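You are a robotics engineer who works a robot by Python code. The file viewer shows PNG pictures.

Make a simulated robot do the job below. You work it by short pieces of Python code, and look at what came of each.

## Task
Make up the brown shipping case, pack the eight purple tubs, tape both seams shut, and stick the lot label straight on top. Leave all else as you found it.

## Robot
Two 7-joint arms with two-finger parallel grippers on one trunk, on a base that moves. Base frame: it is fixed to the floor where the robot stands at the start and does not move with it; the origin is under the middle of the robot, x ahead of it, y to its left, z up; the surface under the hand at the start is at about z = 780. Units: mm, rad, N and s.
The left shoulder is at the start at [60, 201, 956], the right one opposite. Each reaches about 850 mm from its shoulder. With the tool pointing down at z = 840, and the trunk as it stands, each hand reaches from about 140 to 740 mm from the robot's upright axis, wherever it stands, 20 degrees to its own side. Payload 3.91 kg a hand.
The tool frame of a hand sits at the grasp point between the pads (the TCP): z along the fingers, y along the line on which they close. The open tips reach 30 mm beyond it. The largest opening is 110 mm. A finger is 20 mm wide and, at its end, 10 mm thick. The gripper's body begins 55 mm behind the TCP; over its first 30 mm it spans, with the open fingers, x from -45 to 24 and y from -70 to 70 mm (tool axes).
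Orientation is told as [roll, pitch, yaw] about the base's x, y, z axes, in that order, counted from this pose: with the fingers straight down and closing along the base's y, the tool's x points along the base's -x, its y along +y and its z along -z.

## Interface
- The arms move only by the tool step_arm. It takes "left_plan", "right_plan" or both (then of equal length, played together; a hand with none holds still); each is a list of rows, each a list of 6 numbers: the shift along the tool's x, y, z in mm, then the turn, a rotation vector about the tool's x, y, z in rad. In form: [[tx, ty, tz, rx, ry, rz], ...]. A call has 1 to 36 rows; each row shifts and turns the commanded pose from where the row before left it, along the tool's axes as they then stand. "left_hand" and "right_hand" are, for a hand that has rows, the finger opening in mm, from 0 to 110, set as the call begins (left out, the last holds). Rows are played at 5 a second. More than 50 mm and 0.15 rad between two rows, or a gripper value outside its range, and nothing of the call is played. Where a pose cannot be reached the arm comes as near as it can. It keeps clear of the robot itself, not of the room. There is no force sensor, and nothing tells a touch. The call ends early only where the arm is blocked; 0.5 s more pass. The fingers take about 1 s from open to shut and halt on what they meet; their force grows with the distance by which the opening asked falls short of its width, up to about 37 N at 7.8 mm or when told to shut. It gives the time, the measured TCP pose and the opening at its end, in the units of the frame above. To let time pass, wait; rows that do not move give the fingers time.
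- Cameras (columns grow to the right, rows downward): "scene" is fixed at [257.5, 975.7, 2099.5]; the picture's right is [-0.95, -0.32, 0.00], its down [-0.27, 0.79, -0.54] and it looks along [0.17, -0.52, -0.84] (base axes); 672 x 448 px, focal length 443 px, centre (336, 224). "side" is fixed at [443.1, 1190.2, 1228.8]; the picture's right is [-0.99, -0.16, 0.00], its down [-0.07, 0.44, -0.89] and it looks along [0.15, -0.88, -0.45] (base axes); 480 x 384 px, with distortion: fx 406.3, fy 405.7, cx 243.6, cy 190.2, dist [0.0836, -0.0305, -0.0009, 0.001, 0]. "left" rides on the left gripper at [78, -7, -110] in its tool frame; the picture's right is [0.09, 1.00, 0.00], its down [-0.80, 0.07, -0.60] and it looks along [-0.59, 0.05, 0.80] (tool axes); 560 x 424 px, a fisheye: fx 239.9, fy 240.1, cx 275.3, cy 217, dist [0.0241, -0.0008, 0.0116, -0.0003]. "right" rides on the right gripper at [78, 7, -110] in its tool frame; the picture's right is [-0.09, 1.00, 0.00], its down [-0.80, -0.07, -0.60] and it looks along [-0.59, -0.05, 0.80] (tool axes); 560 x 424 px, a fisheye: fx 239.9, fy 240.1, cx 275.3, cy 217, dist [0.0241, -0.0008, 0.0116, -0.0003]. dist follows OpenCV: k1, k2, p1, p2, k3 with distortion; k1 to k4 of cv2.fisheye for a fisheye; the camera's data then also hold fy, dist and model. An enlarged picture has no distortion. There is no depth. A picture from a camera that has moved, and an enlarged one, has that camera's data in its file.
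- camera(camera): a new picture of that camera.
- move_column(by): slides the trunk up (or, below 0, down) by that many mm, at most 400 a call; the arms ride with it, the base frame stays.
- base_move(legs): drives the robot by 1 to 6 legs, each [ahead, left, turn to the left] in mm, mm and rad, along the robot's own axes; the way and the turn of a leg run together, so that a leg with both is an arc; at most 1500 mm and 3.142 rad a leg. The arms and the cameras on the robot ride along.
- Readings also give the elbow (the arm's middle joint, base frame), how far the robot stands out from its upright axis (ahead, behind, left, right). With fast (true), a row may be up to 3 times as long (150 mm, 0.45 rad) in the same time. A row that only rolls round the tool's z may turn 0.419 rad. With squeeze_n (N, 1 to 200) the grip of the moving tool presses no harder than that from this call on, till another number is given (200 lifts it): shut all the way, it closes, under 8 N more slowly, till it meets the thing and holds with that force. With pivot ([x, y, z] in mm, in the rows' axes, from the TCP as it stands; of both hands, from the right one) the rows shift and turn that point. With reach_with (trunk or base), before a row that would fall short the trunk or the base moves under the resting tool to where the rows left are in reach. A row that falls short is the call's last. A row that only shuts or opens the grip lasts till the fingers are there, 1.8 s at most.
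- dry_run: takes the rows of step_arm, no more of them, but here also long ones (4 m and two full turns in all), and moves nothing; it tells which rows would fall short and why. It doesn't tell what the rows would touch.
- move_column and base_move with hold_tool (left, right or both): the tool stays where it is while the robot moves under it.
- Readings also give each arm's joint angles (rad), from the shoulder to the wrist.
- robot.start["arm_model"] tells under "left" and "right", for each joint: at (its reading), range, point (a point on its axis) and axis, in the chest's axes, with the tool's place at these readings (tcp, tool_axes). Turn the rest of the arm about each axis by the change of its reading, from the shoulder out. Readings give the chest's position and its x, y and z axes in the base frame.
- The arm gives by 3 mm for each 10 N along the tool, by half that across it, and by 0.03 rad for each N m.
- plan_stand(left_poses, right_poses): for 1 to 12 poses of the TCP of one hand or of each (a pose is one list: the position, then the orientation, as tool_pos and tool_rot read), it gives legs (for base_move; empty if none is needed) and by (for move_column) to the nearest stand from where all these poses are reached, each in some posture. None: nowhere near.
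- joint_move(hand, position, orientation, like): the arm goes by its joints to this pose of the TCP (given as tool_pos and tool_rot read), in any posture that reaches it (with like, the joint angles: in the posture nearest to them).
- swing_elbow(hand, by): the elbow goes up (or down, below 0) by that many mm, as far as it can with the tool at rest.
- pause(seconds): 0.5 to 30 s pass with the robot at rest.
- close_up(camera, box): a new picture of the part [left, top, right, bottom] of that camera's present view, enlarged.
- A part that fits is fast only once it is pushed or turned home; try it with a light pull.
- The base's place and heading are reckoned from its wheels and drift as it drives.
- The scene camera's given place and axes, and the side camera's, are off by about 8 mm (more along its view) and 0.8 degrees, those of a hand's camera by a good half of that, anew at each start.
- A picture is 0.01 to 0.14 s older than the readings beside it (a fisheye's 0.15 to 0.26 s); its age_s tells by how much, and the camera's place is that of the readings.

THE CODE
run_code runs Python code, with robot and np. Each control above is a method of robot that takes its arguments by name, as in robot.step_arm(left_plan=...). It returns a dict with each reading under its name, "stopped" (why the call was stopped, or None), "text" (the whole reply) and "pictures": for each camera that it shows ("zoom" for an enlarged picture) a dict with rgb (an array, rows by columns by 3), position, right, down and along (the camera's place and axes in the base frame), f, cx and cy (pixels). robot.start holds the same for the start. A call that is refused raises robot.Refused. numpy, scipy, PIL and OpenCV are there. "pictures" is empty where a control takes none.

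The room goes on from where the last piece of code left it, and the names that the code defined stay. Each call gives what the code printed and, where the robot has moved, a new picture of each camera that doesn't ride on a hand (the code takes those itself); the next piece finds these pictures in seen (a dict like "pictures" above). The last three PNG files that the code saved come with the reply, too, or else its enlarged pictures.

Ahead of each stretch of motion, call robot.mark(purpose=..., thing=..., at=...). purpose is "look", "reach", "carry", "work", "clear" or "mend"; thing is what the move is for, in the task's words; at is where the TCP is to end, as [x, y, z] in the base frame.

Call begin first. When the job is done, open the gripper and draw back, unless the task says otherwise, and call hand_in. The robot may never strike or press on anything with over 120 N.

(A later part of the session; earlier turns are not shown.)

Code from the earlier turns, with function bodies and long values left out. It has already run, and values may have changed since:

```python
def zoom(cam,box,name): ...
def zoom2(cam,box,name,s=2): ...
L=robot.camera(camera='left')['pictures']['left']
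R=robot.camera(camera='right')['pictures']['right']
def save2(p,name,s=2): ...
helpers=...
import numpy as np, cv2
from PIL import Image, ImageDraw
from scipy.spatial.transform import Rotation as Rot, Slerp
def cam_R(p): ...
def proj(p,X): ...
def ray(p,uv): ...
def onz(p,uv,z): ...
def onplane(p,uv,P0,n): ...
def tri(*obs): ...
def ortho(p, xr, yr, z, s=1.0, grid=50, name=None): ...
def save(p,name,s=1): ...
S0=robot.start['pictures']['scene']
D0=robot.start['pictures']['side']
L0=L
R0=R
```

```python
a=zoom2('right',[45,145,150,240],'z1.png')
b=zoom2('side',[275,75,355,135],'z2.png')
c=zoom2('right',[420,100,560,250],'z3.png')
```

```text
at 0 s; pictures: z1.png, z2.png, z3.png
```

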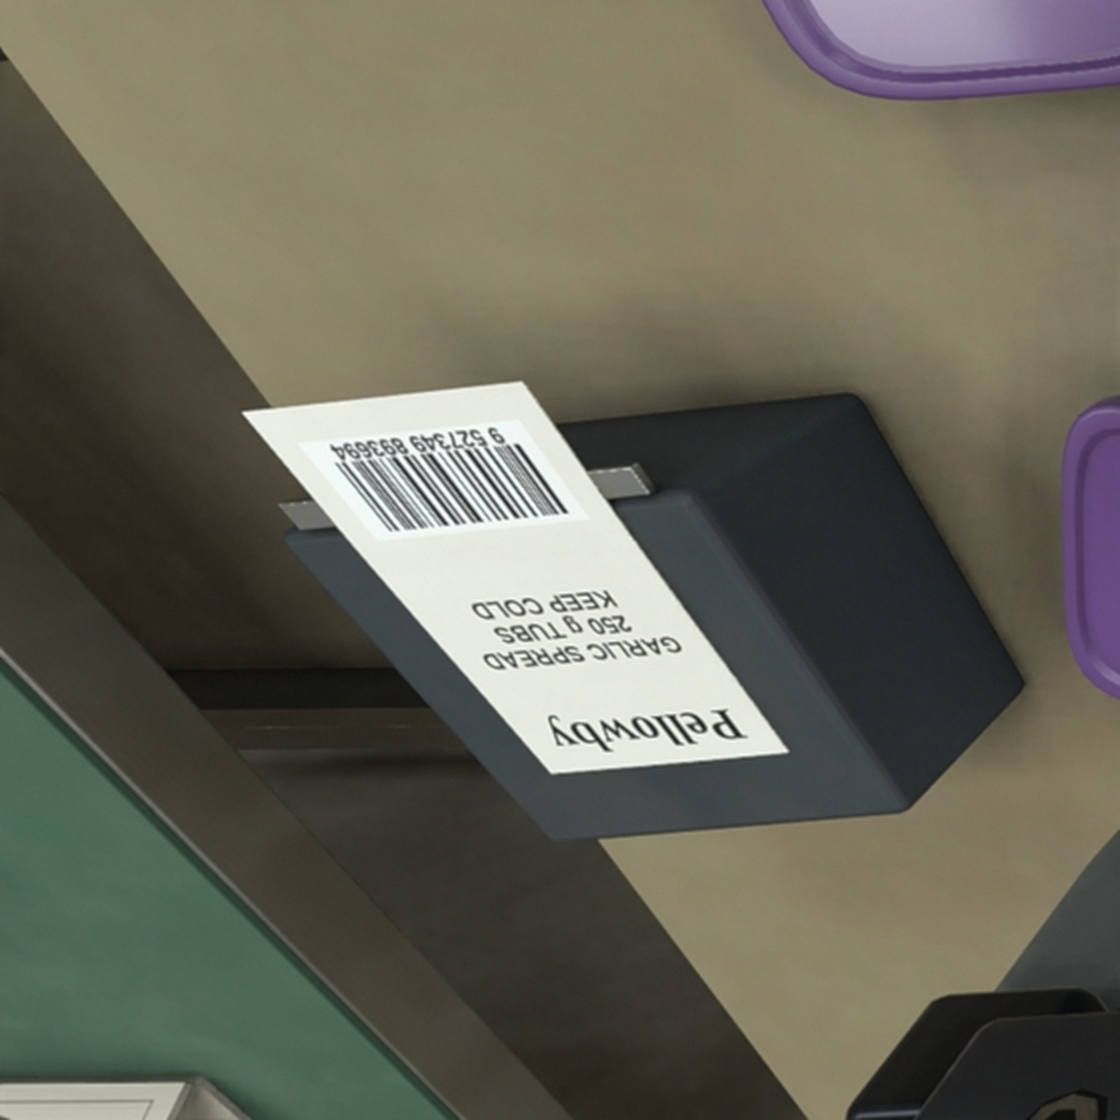

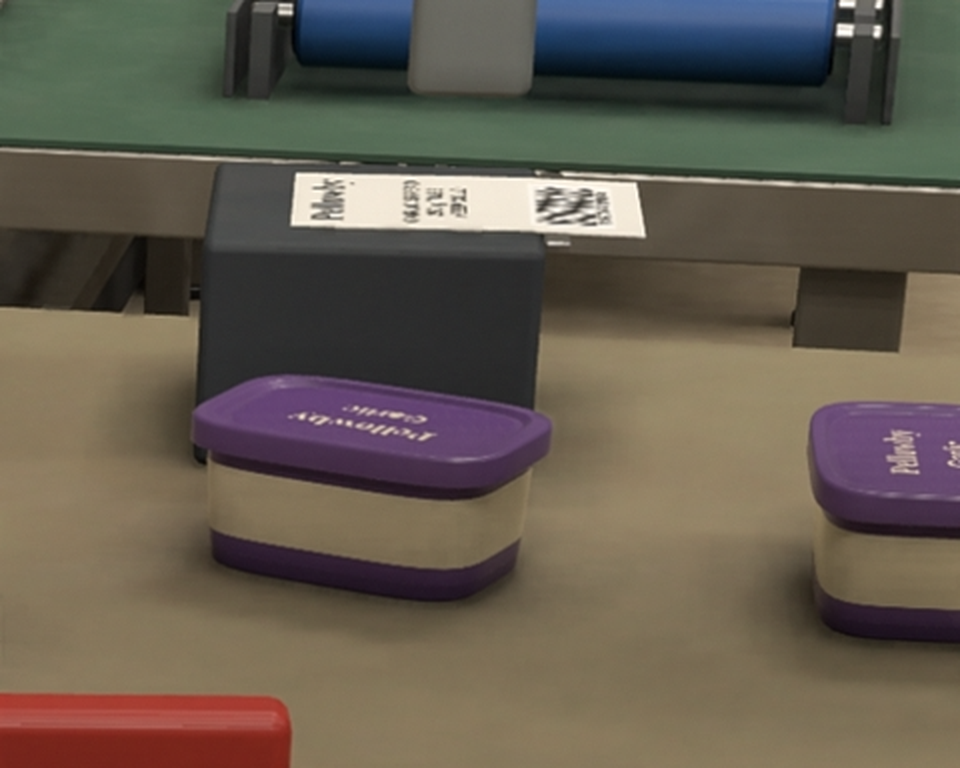

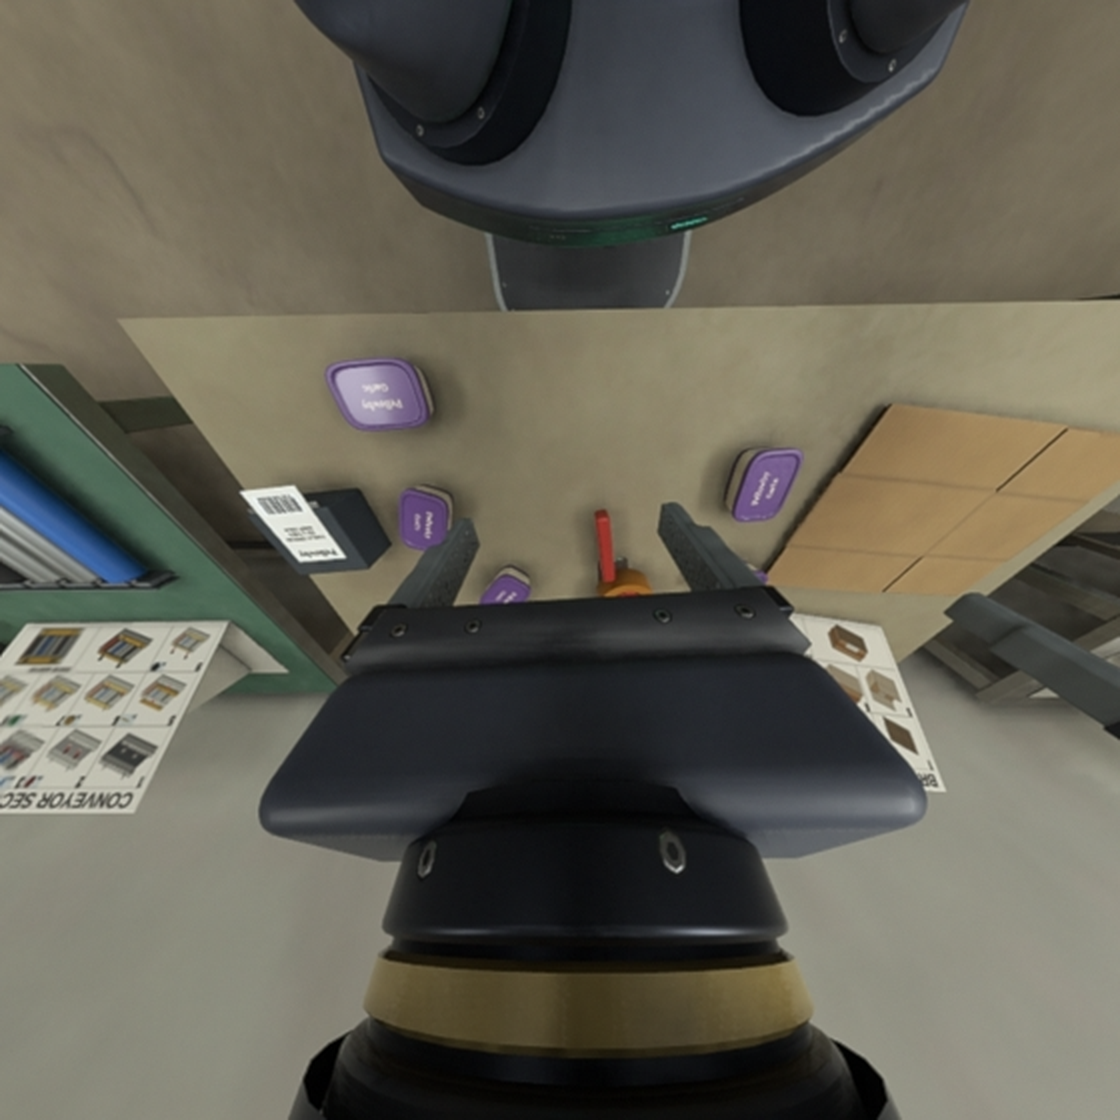

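```python
h2=r'''
def zoomat(cam,base,X,half):
    u,v=proj(base,np.array(X,float)); H,W=base['rgb'].shape[:2]
    hx=half; hy=half*(H/W if cam in('scene','side') else 1)
    box=[max(0,u-hx),max(0,v-hy),min(W,u+hx),min(H,v+hy)]
    p=robot.close_up(camera=cam,box=[int(round(b)) for b in box])['pictures']['zoom']
    p=dict(p); p['cam']=cam
    return p
def patch(p,c,half=50,s=3,label='',step=10):
    im=Image.fromarray(np.asarray(p['rgb']).astype(np.uint8))
    u0=int(round(c[0]))-half; v0=int(round(c[1]))-half
    im=im.crop((u0,v0,u0+2*half,v0+2*half)).resize((int(2*half*s),int(2*half*s)),Image.BICUBIC)
    d=ImageDraw.Draw(im,'RGBA')
    for u in range((u0//step+1)*step,u0+2*half,step):
        x=(u-u0+0.5)*s; d.line([(x,0),(x,im.height)],fill=(0,255,255,40 if u%(2*step) else 80))
        if u%(2*step)==0: d.text((x+1,0),str(u),fill=(255,255,0,255))
    for v in range((v0//step+1)*step,v0+2*half,step):
        y=(v-v0+0.5)*s; d.line([(0,y),(im.width,y)],fill=(0,255,255,40 if v%(2*step) else 80))
        if v%(2*step)==0: d.text((0,y+1),str(v),fill=(255,255,0,255))
    d.text((im.width//2-20,im.height-12),label,fill=(255,0,0,255))
    return im
def montage(ims,cols,name):
    w=max(i.width for i in ims);h=max(i.height for i in ims); rows=(len(ims)+cols-1)//cols
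    M=Image.new('RGB',(cols*(w+4),rows*(h+4)))
    for k,i in enumerate(ims): M.paste(i,((k%cols)*(w+4),(k//cols)*(h+4)))
    M.save(name); return M
'''
open('/workdir/helpers.py','a').write(h2); exec(h2)
base0={'scene':S0,'side':D0,'left':L0,'right':R0}
for k in base0: base0[k]['cam']=k
P={'cNR':(362,336,786),'cNL':(448,765,786),'cFR':(677,279,786),'cFL':(748,710,786),'sN':(500,580,786),'sF':(632,550,786),'tNL':(300,815,780),'tNR':(202,-576,780)}
Z={}
for cam in base0:
    ims=[]
    for n,X in P.items():
        u,v=proj(base0[cam],np.array(X,float)); H,W=base0[cam]['rgb'].shape[:2]
        if not(0<u<W and 0<v<H): continue
        p=zoomat(cam,base0[cam],X,56 if cam=='scene' else 40 if cam=='side' else 35)
        Z[cam,n]=p
        c=proj(p,np.array(X,float))
        ims.append(patch(p,c,60,3,f'{cam} {n} f={p["f"]:.0f}'))
    montage(ims,4,f'm_{cam}.png')
import shutil
for i,c in enumerate(['scene','side','left']): Image.open(f'm_{c}.png').save(f'z{i}.png')
```

```text
at 0 s; pictures: z0.png, z1.png, z2.png
```

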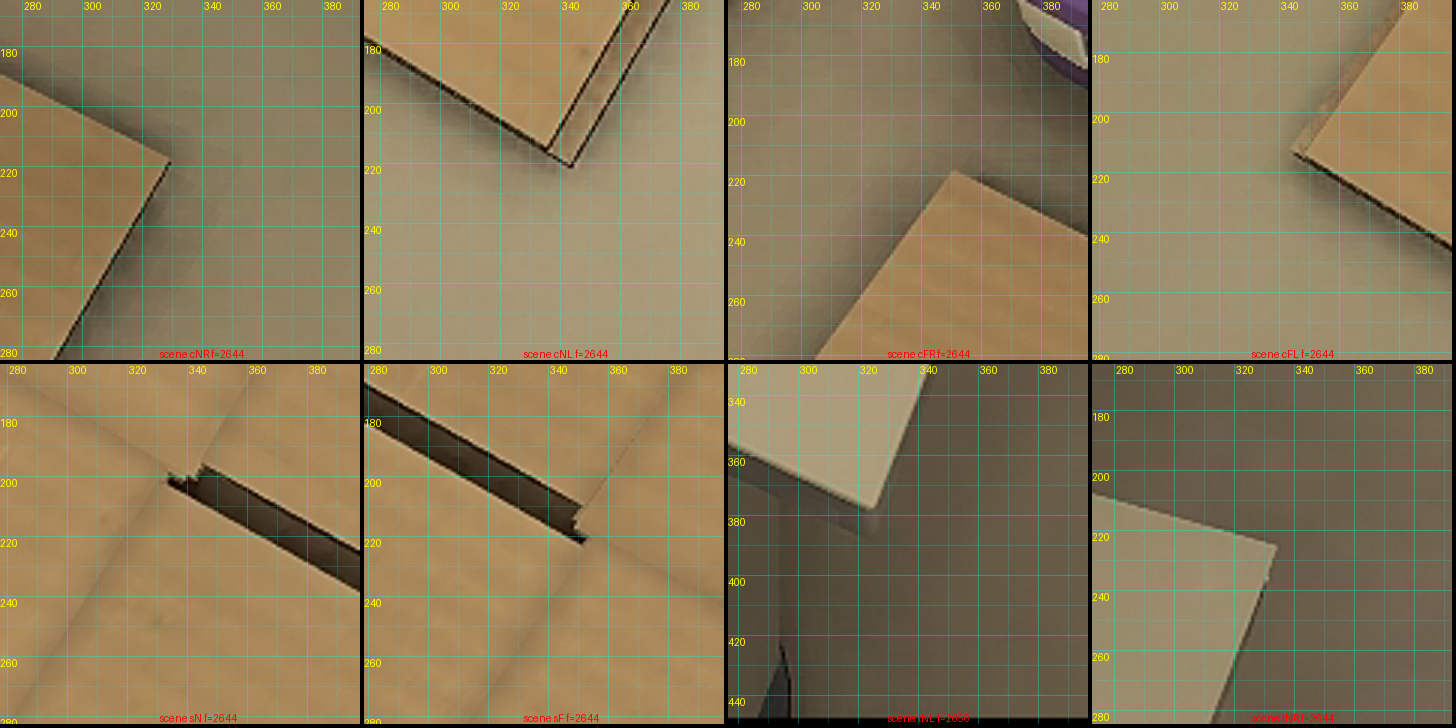

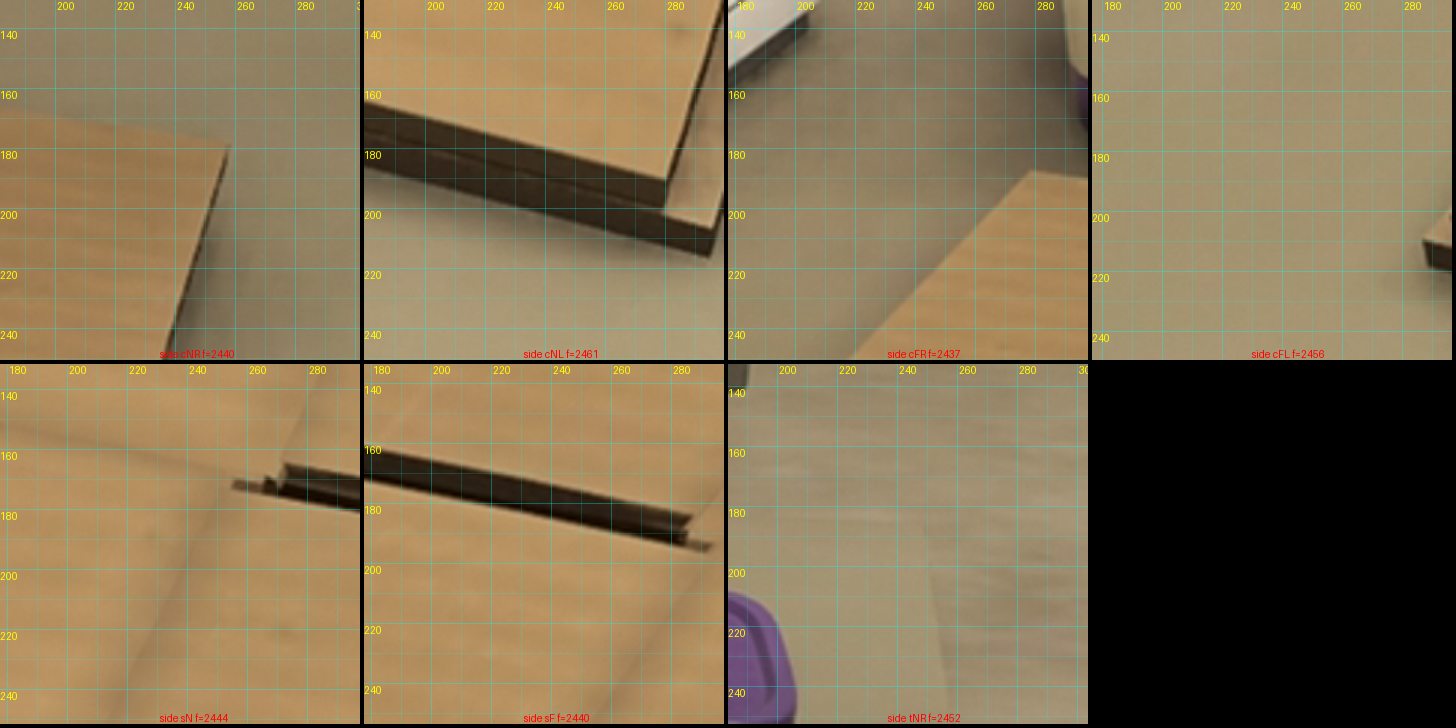

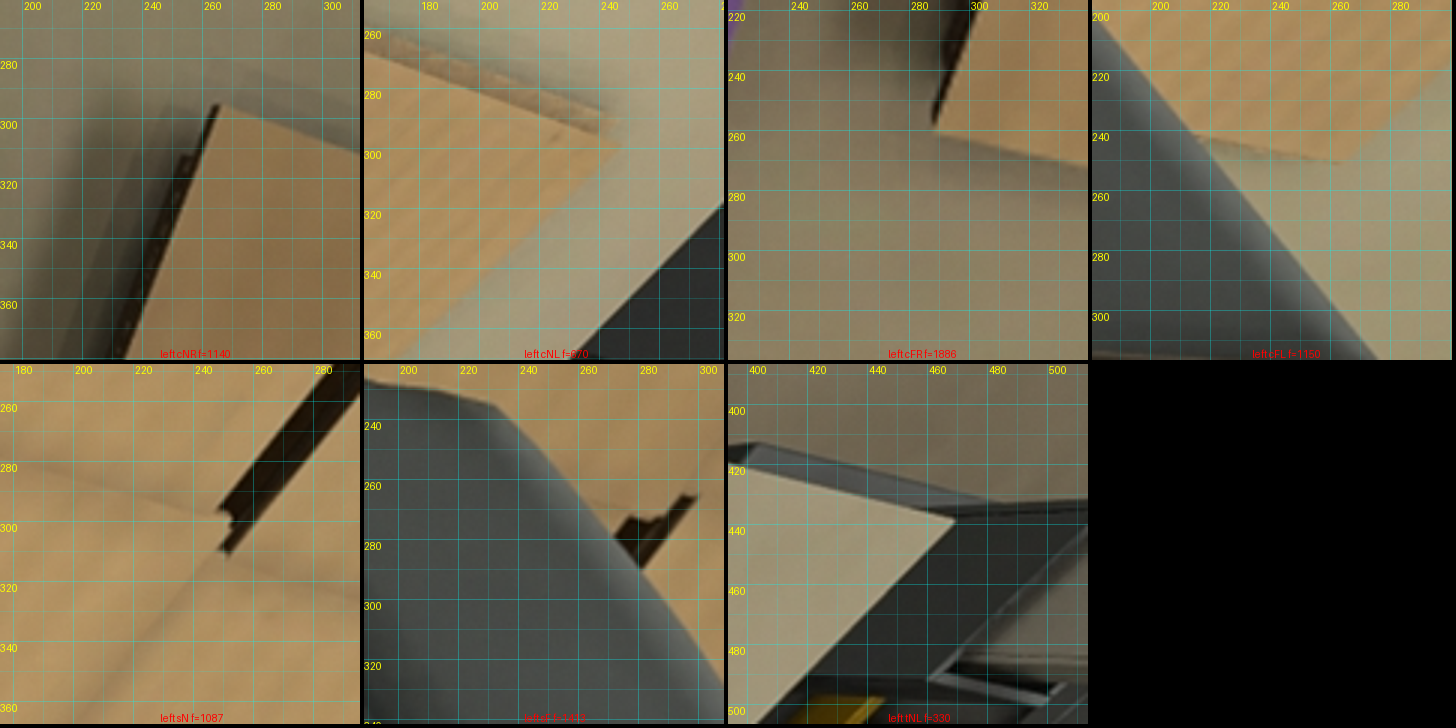

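```python
P2={'labNL':(385,-430,866),'labNR':(385,-505,866),'labFL':(500,-430,866),'labFR':(500,-505,866),'cardR':(722,203,780),'cardL':(840,605,780),'hub':(670,8,838),'roller':(775,-42,834)}
for cam in base0:
    ims=[]
    for n,X in (list(P.items()) if cam=='right' else [])+list(P2.items()):
        u,v=proj(base0[cam],np.array(X,float)); H,W=base0[cam]['rgb'].shape[:2]
        if not(0<u<W and 0<v<H): continue
        if cam in('left','right') and n in('hub','roller','cardL','cFL'): continue
        if cam=='left' and n.startswith('lab'): continue
        p=zoomat(cam,base0[cam],X,56 if cam=='scene' else 40 if cam=='side' else 30)
        Z[cam,n]=p
        c=proj(p,np.array(X,float))
        ims.append(patch(p,c,60,3,f'{cam} {n} f={p["f"]:.0f}'))
    montage(ims,4,f'm_{cam}.png')
for i,c in enumerate(['scene','side','right']): Image.open(f'm_{c}.png').save(f'z{i}.png')
```

```text
at 0 s; pictures: z0.png, z1.png, z2.png
```

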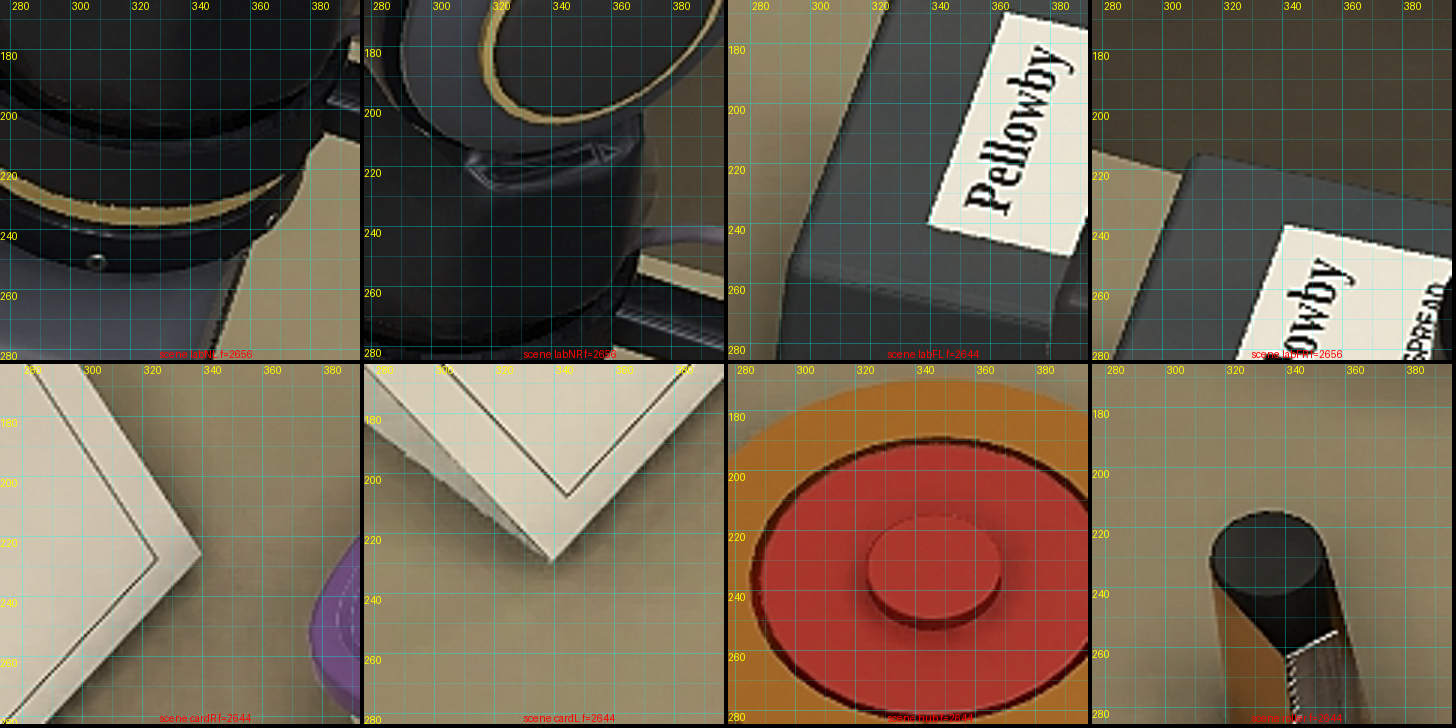

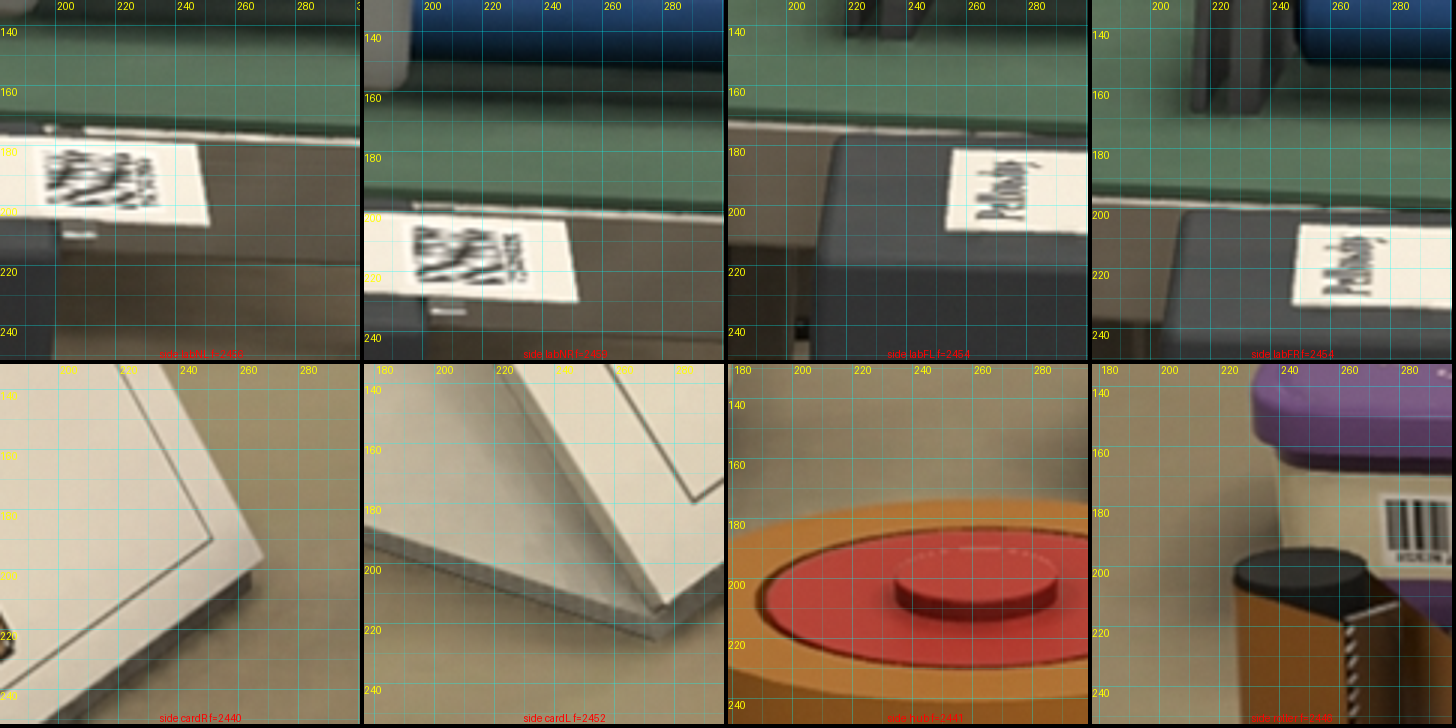

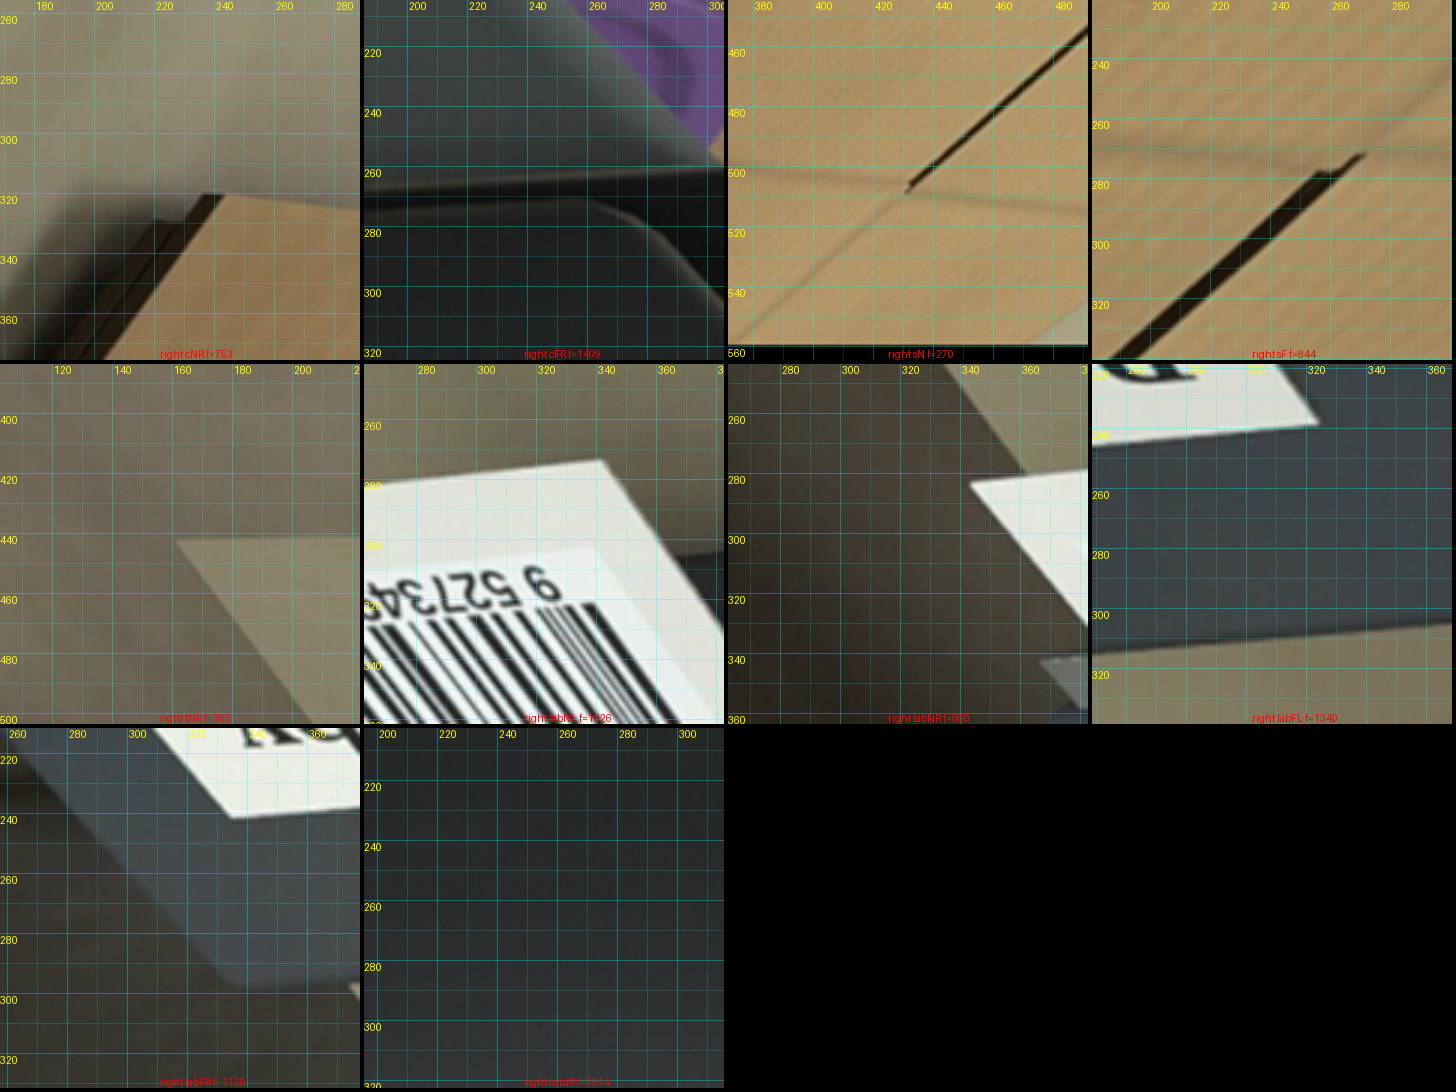

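View /workdir/runs/start0/m_left.png

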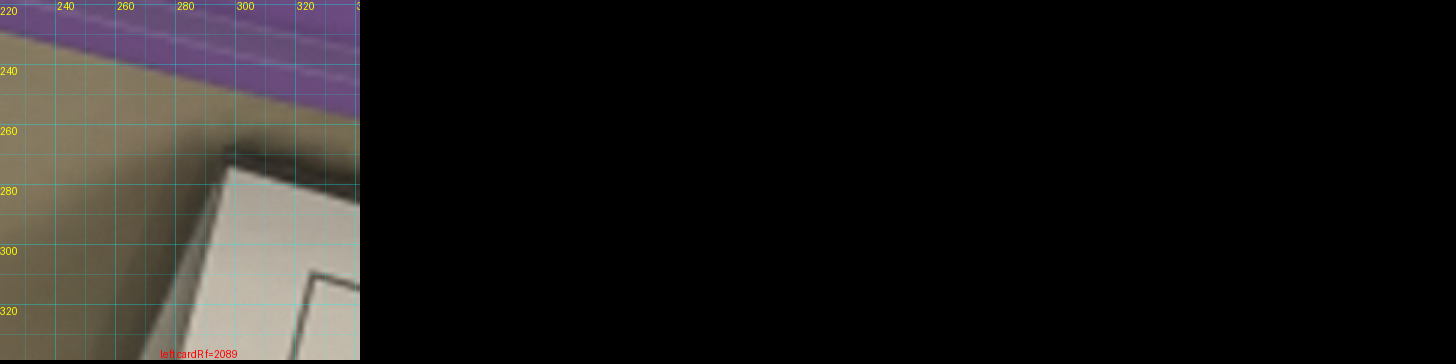

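```python
h3=r'''
R_DOWN=np.diag([-1.,1.,-1.])
def rpy2R(rpy): return Rot.from_euler('xyz',rpy).as_matrix()@R_DOWN
def R2rpy(R): return Rot.from_matrix(R@R_DOWN.T).as_euler('xyz')
def pose_of(r,h): return np.array(r[h+'_tool_pos'],float), rpy2R(r[h+'_tool_rot'])
'''
open('/workdir/helpers.py','a').write(h3); exec(h3)
ims=[]
for h in ['left','right']:
    t,Rt=pose_of(robot.start,h)
    for sgn in (1,-1):
        X=t+Rt@np.array([0,sgn*55,25])
        p=zoomat(h,base0[h],X,30); Z[h,'tip',sgn]=p
        im=Image.fromarray(p['rgb'].astype(np.uint8)); d=ImageDraw.Draw(im)
        pts=[t+Rt@np.array([x,sgn*y,z]) for x,y,z in [(10,55,0),(10,55,30),(-10,55,30),(-10,55,0)]]
        d.line([tuple(q) for q in proj(p,np.array(pts))],fill=(255,0,0))
        pts=[t+Rt@np.array([x,sgn*y,z]) for x,y,z in [(10,55,30),(10,65,30),(10,65,0)]]
        d.line([tuple(q) for q in proj(p,np.array(pts))],fill=(255,0,0))
        ims.append(im)
montage(ims,2,'z0.png')
ims=[]
for h in ['left','right']:
    t,Rt=pose_of(robot.start,h)
    p=zoomat('scene',S0,t+np.array([0,0,20]),56); Z['scene','hand',h]=p
    im=Image.fromarray(p['rgb'].astype(np.uint8)); d=ImageDraw.Draw(im)
    for sgn in (1,-1):
        pts=[t+Rt@np.array([x,sgn*y,z]) for x,y,z in [(10,65,0),(10,65,30),(-10,65,30),(-10,65,0)]]
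        d.line([tuple(q) for q in proj(p,np.array(pts))],fill=(255,0,0))
    ims.append(im)
montage(ims,2,'z1.png')
```

```text
at 0 s; pictures: z0.png, z1.png
```

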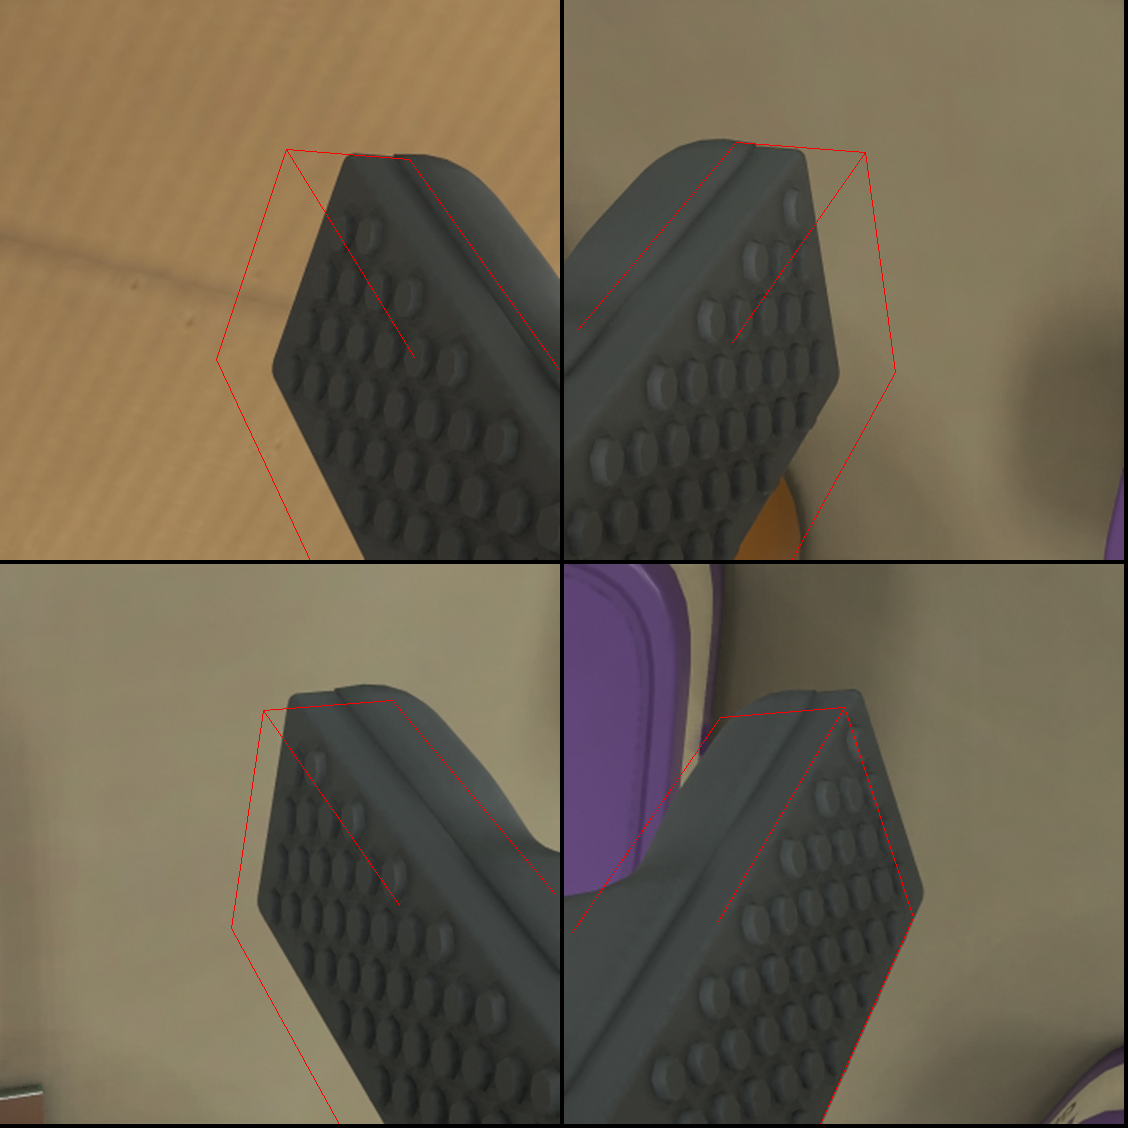

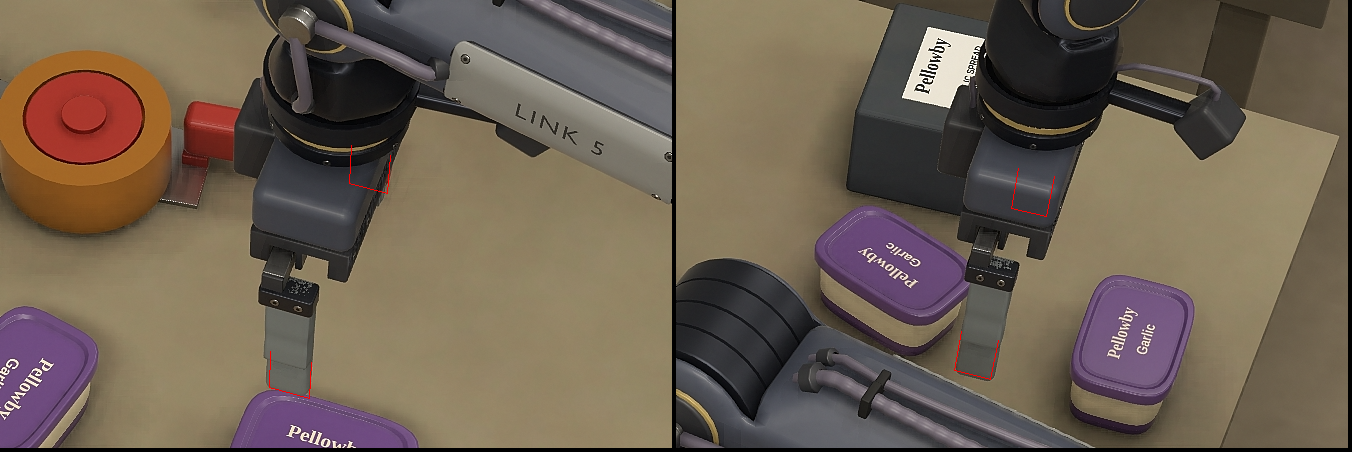

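```python
from scipy.optimize import least_squares
h4=r'''
CORR={c:np.zeros(6) for c in ['scene','side','left','right']}
def fix(p,corr=None):
    c=CORR[p['cam']] if corr is None else corr
    R=cam_R(p); q=dict(p)
    q['position']=np.array(p['position'],float)+R.T@c[:3]
    R2=Rot.from_rotvec(c[3:]).as_matrix()@R
    q['right'],q['down'],q['along']=R2
    return q
'''
open('/workdir/helpers.py','a').write(h4); exec(h4)
OB=[]
def add(cam,key,name,uv,sig=1.0): OB.append((Z[(cam,)+(key if isinstance(key,tuple) else (key,))],name,np.array(uv,float),sig))
for k,n,uv in [('cNR','cNR',(329,217.5)),('cNL','cNL',(334.5,214.5)),('cNL','cNLb',(343,220.5)),('cFR','cFR',(350.5,218)),('cFL','cFL',(349,214)),('cFL','cFLb',(344.5,212.5)),('tNL','tNL',(325.5,376)),('tNR','tNR',(334,225)),('labFL','labFL',(339,240)),('labFR','labFR',(340.5,238.5)),('cardR','cardRi',(325,228)),('cardR','cardRo',(340,226)),('cardL','cardLi',(345,208)),('cardL','cardLo',(340.5,229.5)),('hub','hub',(345,232)),('roller','roller',(334,228.5)),('roller','bladeT',(340,263)),('roller','bladeR',(357,254.5)),('sN','sN',(328.5,202))]: add('scene',k,n,uv)
for k,n,uv in [('cNR','cNR',(257.5,179)),('cNL','cNL',(280,190.5)),('cNL','cNLb',(295.5,207)),('cFR','cFR',(278.5,187.5)),('cFL','cFLb',(287,210)),('labNL','labNL',(251.5,207)),('labNR','labNR',(247,203)),('labFL','labFL',(253,208)),('labFR','labFR',(250,205)),('cardR','cardRi',(252,190)),('cardR','cardRo',(269,196)),('cardL','cardLi',(286.5,177.5)),('cardL','cardLo',(277,212.5)),('hub','hub',(261,198.5)),('roller','roller',(246,201)),('roller','bladeT',(261,218.5)),('roller','bladeR',(278.5,212)),('sN','sN',(255,173))]: add('side',k,n,uv)
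for k,n,uv in [('cNR','cNR',(265.5,295.5)),('cNL','cNL',(247,299)),('cFR','cFR',(288.5,260.5)),('cFL','cFL',(265,251.5)),('tNL','tNL',(469.5,438.5)),('cardR','cardRi',(326,309.5)),('cardR','cardRo',(298,274.5)),('sN','sN',(251.5,312))]: add('left',k,n,uv)
for k,n,uv in [('cNR','cNR',(243.5,320.5)),('tNR','tNR',(161.5,442.5)),('labNL','labNL',(342,273.5)),('labNR','labNR',(343,283.5)),('labFL','labFL',(324.5,238.5)),('labFR','labFR',(335,242)),('sN','sN',(431.5,509))]: add('right',k,n,uv)
KN=[]
for h,sg,a,b in [('left',1,(347,153),(271,371)),('left',-1,(241,150),(276,375)),('right',1,(290,130),(256,341)),('right',-1,(296,124),(361,328))]:
    t,Rt=pose_of(robot.start,h)
    KN.append((Z[h,'tip',sg],t+Rt@np.array([10,sg*55,30]),np.array(a,float),4))
    KN.append((Z[h,'tip',sg],t+Rt@np.array([-10,sg*55,30]),np.array(b,float),4))
for h,a,b in [('left',(309,398),(267,391)),('right',(318,381),(279,375))]:
    t,Rt=pose_of(robot.start,h)
    KN.append((Z['scene','hand',h],t+Rt@np.array([10,62,30]),np.array(a,float),4))
    KN.append((Z['scene','hand',h],t+Rt@np.array([-10,62,30]),np.array(b,float),4))
CAMS=['scene','side','left','right']
def BA(verbose=True):
    names=sorted({o[1] for o in OB})
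    X0={n:tri(*[(fix(o[0]),o[2]) for o in OB if o[1]==n])[0] for n in names}
    x0=np.concatenate([CORR[c] for c in CAMS]+[X0[n] for n in names])
    def res(x,det=False):
        C={c:x[6*i:6*i+6] for i,c in enumerate(CAMS)}; X={n:x[24+3*i:27+3*i] for i,n in enumerate(names)}
        r=[]
        for p,n,uv,s in OB:
            e=(proj(fix(p,C[p['cam']]),X[n])-uv); 
            sg=np.hypot(s,p['f']*0.0006 if p['cam'] in('left','right') else 0)
            r+=list(e/sg)
            if det and np.linalg.norm(e)>2: print(p['cam'],n,e.round(1))
        for p,Xk,uv,s in KN:
            e=(proj(fix(p,C[p['cam']]),Xk)-uv); r+=list(e/s)
            if det: print('known',p['cam'],e.round(1))
        for c in CAMS:
            k=1 if c in('scene','side') else 0.55
            r+=list(C[c][:3]/(k*np.array([5,5,8])))+list(C[c][3:]/(k*0.009))
        return np.array(r)
    sol=least_squares(res,x0,loss='soft_l1',x_scale='jac')
    if verbose: res(sol.x,True)
    for i,c in enumerate(CAMS): CORR[c]=sol.x[6*i:6*i+6]; print(c,CORR[c][:3].round(1),np.degrees(CORR[c][3:]).round(2))
    return {n:sol.x[24+3*i:27+3*i] for i,n in enumerate(names)}
PT=BA()
np.set_printoptions(suppress=True,precision=3,linewidth=160)
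for n in PT: print(n,PT[n].round(1))
```

```text
scene sN [2.8 0.3]
known left [ 0.7 -4. ]
known left [-3.7  4.1]
known left [ 0.9 -7. ]
known left [3.1 5.8]
known right [ 0.1 -1.9]
known right [-1.3  7.6]
known right [-0.7 -6.6]
known right [1.6 2.8]
known scene [-0.3 -2.9]
known scene [ 1.8 -7.5]
known scene [-1.2 -1.7]
known scene [ 1.7 -4.9]
scene [-1.5 -1.   0.4] [ 0.03 -0.12  0.44]
side [-4.3 -4.2  0.6] [ 0.05  0.1  -0.36]
left [ 0.5 -2.3 12.2] [0.14 0.22 0.01]
right [-1.6  1.4  1.2] [ 0.06 -0.03  0.32]
bladeR [752.9 -22.4 834.5]
bladeT [760.4 -13.1 833.6]
cFL [739.6 704.5 786.2]
cFLb [744.3 703.4 780.3]
cFR [665.3 277.9 792.2]
cNL [445.6 758.8 784.7]
cNLb [441.7 759.3 780.6]
cNR [362.9 333.1 791.9]
cardLi [831.2 599.7 789.9]
cardLo [830.6 609.3 783.3]
cardRi [719.2 214.8 790.6]
cardRo [713.5 207.2 784.8]
hub [663.2  12.  837.9]
labFL [ 496.5 -429.5  857. ]
labFR [ 497.9 -503.9  857.9]
labNL [ 383.1 -430.9  856.7]
labNR [ 384.7 -505.7  857.5]
roller [774.4 -37.4 834.8]
sN [502.4 571.8 791. ]
tNL [302.1 808.6 776.4]
tNR [ 203.4 -592.5  771.1]
at 0 s; pictures: none, as the robot has not moved
```

```python
def gridimg(p,s=2,step=20,name=None,crop=None):
    im=Image.fromarray(np.asarray(p['rgb']).astype(np.uint8))
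    u0,v0,u1,v1=crop if crop else (0,0,im.width,im.height)
    im=im.crop((u0,v0,u1,v1)).resize((int((u1-u0)*s),int((v1-v0)*s)),Image.BICUBIC)
    d=ImageDraw.Draw(im,'RGBA')
    for u in range((u0//step+1)*step,u1,step):
        x=(u-u0+0.5)*s; d.line([(x,0),(x,im.height)],fill=(0,255,255,30 if u%(2*step) else 70))
        if u%(2*step)==0: d.text((x+1,0),str(u),fill=(255,255,0,255))
    for v in range((v0//step+1)*step,v1,step):
        y=(v-v0+0.5)*s; d.line([(0,y),(im.width,y)],fill=(0,255,255,30 if v%(2*step) else 70))
        if v%(2*step)==0: d.text((0,y+1),str(v),fill=(255,255,0,255))
    if name: im.save(name)
    return im
a=zoomat('side',D0,(460,190,800),40); b=zoomat('left',L0,(460,190,815),45); c=zoomat('right',R0,(460,190,815),40); e=zoomat('scene',S0,(460,190,815),56)
Z['T1']=[a,b,c,e]
gridimg(a,2,name='z0.png')
ims=[ortho(fix(p),(390,530),(130,250),824,5,grid=10) for p in (a,b,c,e)]
montage(ims,2,'z1.png')
```

```text
at 0 s; pictures: z0.png, z1.png
```

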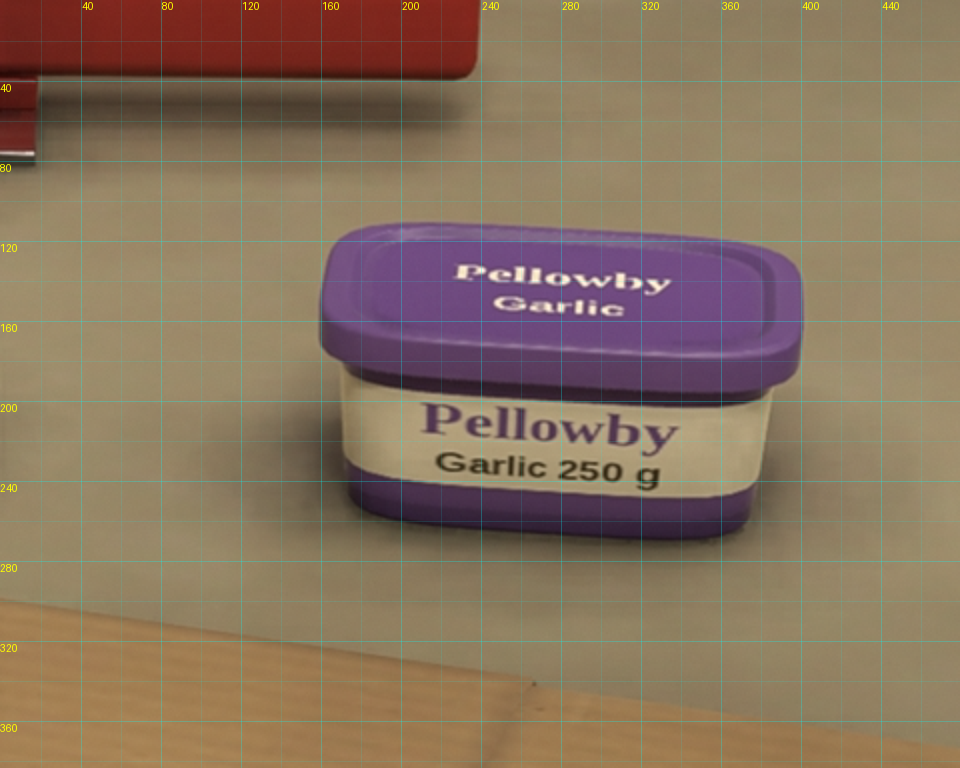

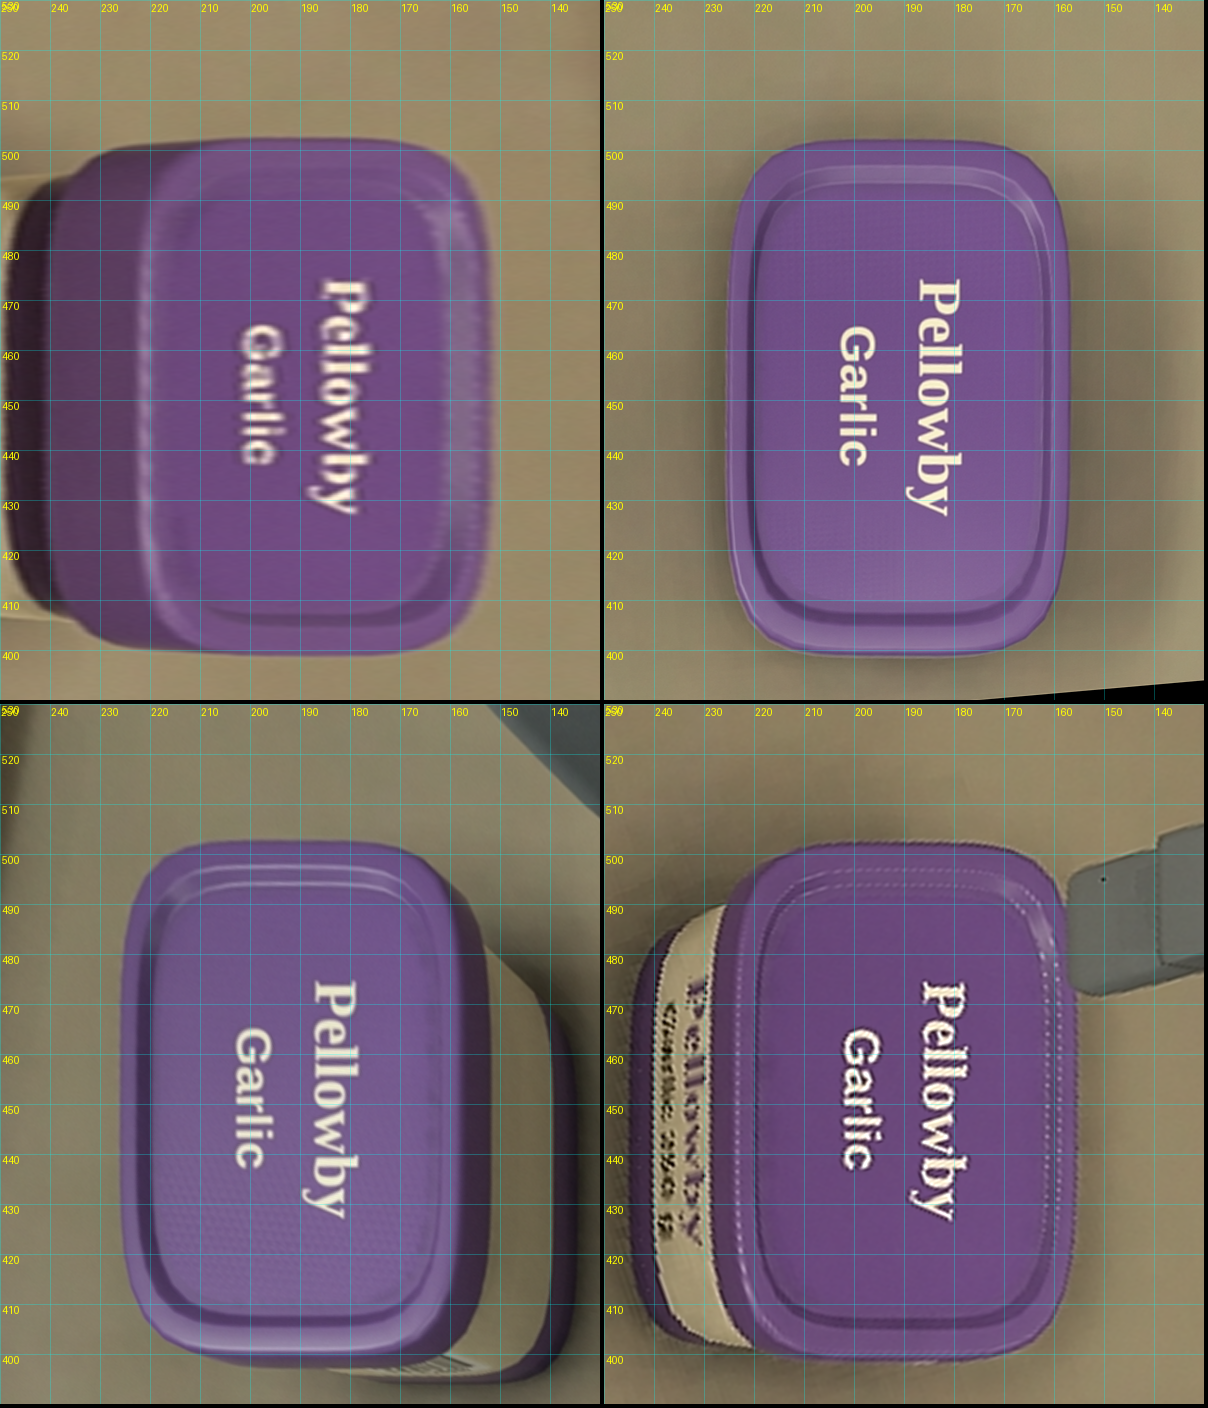

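```python
h5=r'''
AM=robot.start['arm_model']
def _rod(a,t):
    K=np.array([[0,-a[2],a[1]],[a[2],0,-a[0]],[-a[1],a[0],0]]); return np.eye(3)+np.sin(t)*K+(1-np.cos(t))*K@K
class Arm:
    def __init__(s,h):
        m=AM[h]; s.h=h; s.q0=np.array(m['at']); s.P=np.array(m['point']); s.A=np.array(m['axis']); s.A/=np.linalg.norm(s.A,axis=1)[:,None]
        s.t=np.array(m['tcp']); U,_,Vt=np.linalg.svd(np.array(m['tool_axes']).T); s.R=U@Vt; s.lim=np.array(m['range'])
    def fk(s,q):
        R=np.eye(3);t=np.zeros(3);Ps=[];As=[]
        for i in range(7):
            p=R@s.P[i]+t;a=R@s.A[i];Ps.append(p);As.append(a)
            Q=_rod(a,q[i]-s.q0[i]); R=Q@R; t=Q@(t-p)+p
        return R@s.t+t,R@s.R,np.array(Ps),np.array(As)
    def ik(s,p,R,q,iters=40,center=0.05):
        q=np.array(q,float); mid=s.lim.mean(1); hw=(s.lim[:,1]-s.lim[:,0])/2
        for k in range(iters):
            t,Rt,Ps,As=s.fk(q)
            e=np.concatenate([(p-t)/300,Rot.from_matrix(R@Rt.T).as_rotvec()])
            J=np.concatenate([np.cross(As,t-Ps).T/300,As.T])
            Jp=J.T@np.linalg.inv(J@J.T+1e-3*np.eye(6))
            z=(q-mid)/hw; g=-center*(z**5*4+0.3*z)*(1 if k<iters-6 else 0)
            dq=Jp@e+(np.eye(7)-Jp@J)@g
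            dq*=min(1,0.3/max(np.abs(dq).max(),1e-9))
            q=np.clip(q+dq,s.lim[:,0],s.lim[:,1])
        t,Rt,Ps,As=s.fk(q)
        return q,np.linalg.norm(p-t),np.linalg.norm(Rot.from_matrix(R@Rt.T).as_rotvec()),Ps
ARM={h:Arm(h) for h in('left','right')}
def Rz(a): return _rod(np.array([0,0,1.]),a)
def Ry(a): return _rod(np.array([0,1.,0]),a)
def Rx(a): return _rod(np.array([1.,0,0]),a)
def hand_boxes(w):
    B=[(-10,10,w/2,w/2+10,-5,30),(-10,10,-w/2-10,-w/2,-5,30),(-11,11,w/2,w/2+15,-55,-5),(-11,11,-w/2-15,-w/2,-55,-5),
       (-24,24,-70,70,-112,-55),(-45,-24,-25,25,-120,-60),(-40,40,-40,40,-175,-112),(62,98,-22,22,-138,-98),(35,70,-8,8,-150,-128)]
    return B
def box_edges(b):
    c=np.array([[b[i],b[2+j],b[4+k]] for i in(0,1) for j in(0,1) for k in(0,1)],float)
    E=[(0,1),(2,3),(4,5),(6,7),(0,2),(1,3),(4,6),(5,7),(0,4),(1,5),(2,6),(3,7)]
    return [(c[a],c[b_]) for a,b_ in E]
def draw_segs(p,segs,im=None,col=(255,0,0),s=1):
    if im is None:
        im=Image.fromarray(np.asarray(p['rgb']).astype(np.uint8))
        if s!=1: im=im.resize((int(im.width*s),int(im.height*s)),Image.BICUBIC)
    d=ImageDraw.Draw(im)
    for a,b in segs:
        X=np.linspace(a,b,8); 
        if (((X-np.array(p['position']))@cam_R(p)[2])<5).any(): continue
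        uv=(proj(p,X)+0.5)*s-0.5; d.line([tuple(q) for q in uv],fill=col)
    return im
def hand_segs(t,R,w): return [(t+R@a,t+R@b) for bx in hand_boxes(w) for a,b in box_edges(bx)]
'''
open('/workdir/helpers.py','a').write(h5); exec(h5)
ims=[]
for h in ['left','right']:
    t,Rt=pose_of(robot.start,h)
    p=fix(zoomat('scene',S0,t+np.array([-10,0,90]),56))
    ims.append(draw_segs(p,hand_segs(t,Rt,110),s=1.5))
montage(ims,1,'z0.png')
A=ARM['right']; print(np.linalg.norm(A.P[1]-A.P[3]),np.linalg.norm(A.P[3]-A.P[5]),np.linalg.norm(A.P[5]-A.t))
for q4 in (0.035,0.3,1.0,2.0,2.65):
    q=A.q0.copy(); q[3]=q4; t,R_,Ps,As=A.fk(q); print(q4,np.linalg.norm(Ps[5]-Ps[1]))
a=zoom2('scene',[370,130,672,400],'z1.png',2)
a=zoom2('scene',[40,280,420,448],'z2.png',2)
```

```text
337.9043355744344 312.0186052144968 205.00039024353097
0.035 649.8246110504267
0.3 642.645477033633
1.0 570.5243656039283
2.0 351.879428007169
2.65 160.18229432921308
at 0 s; pictures: z0.png, z1.png, z2.png
```

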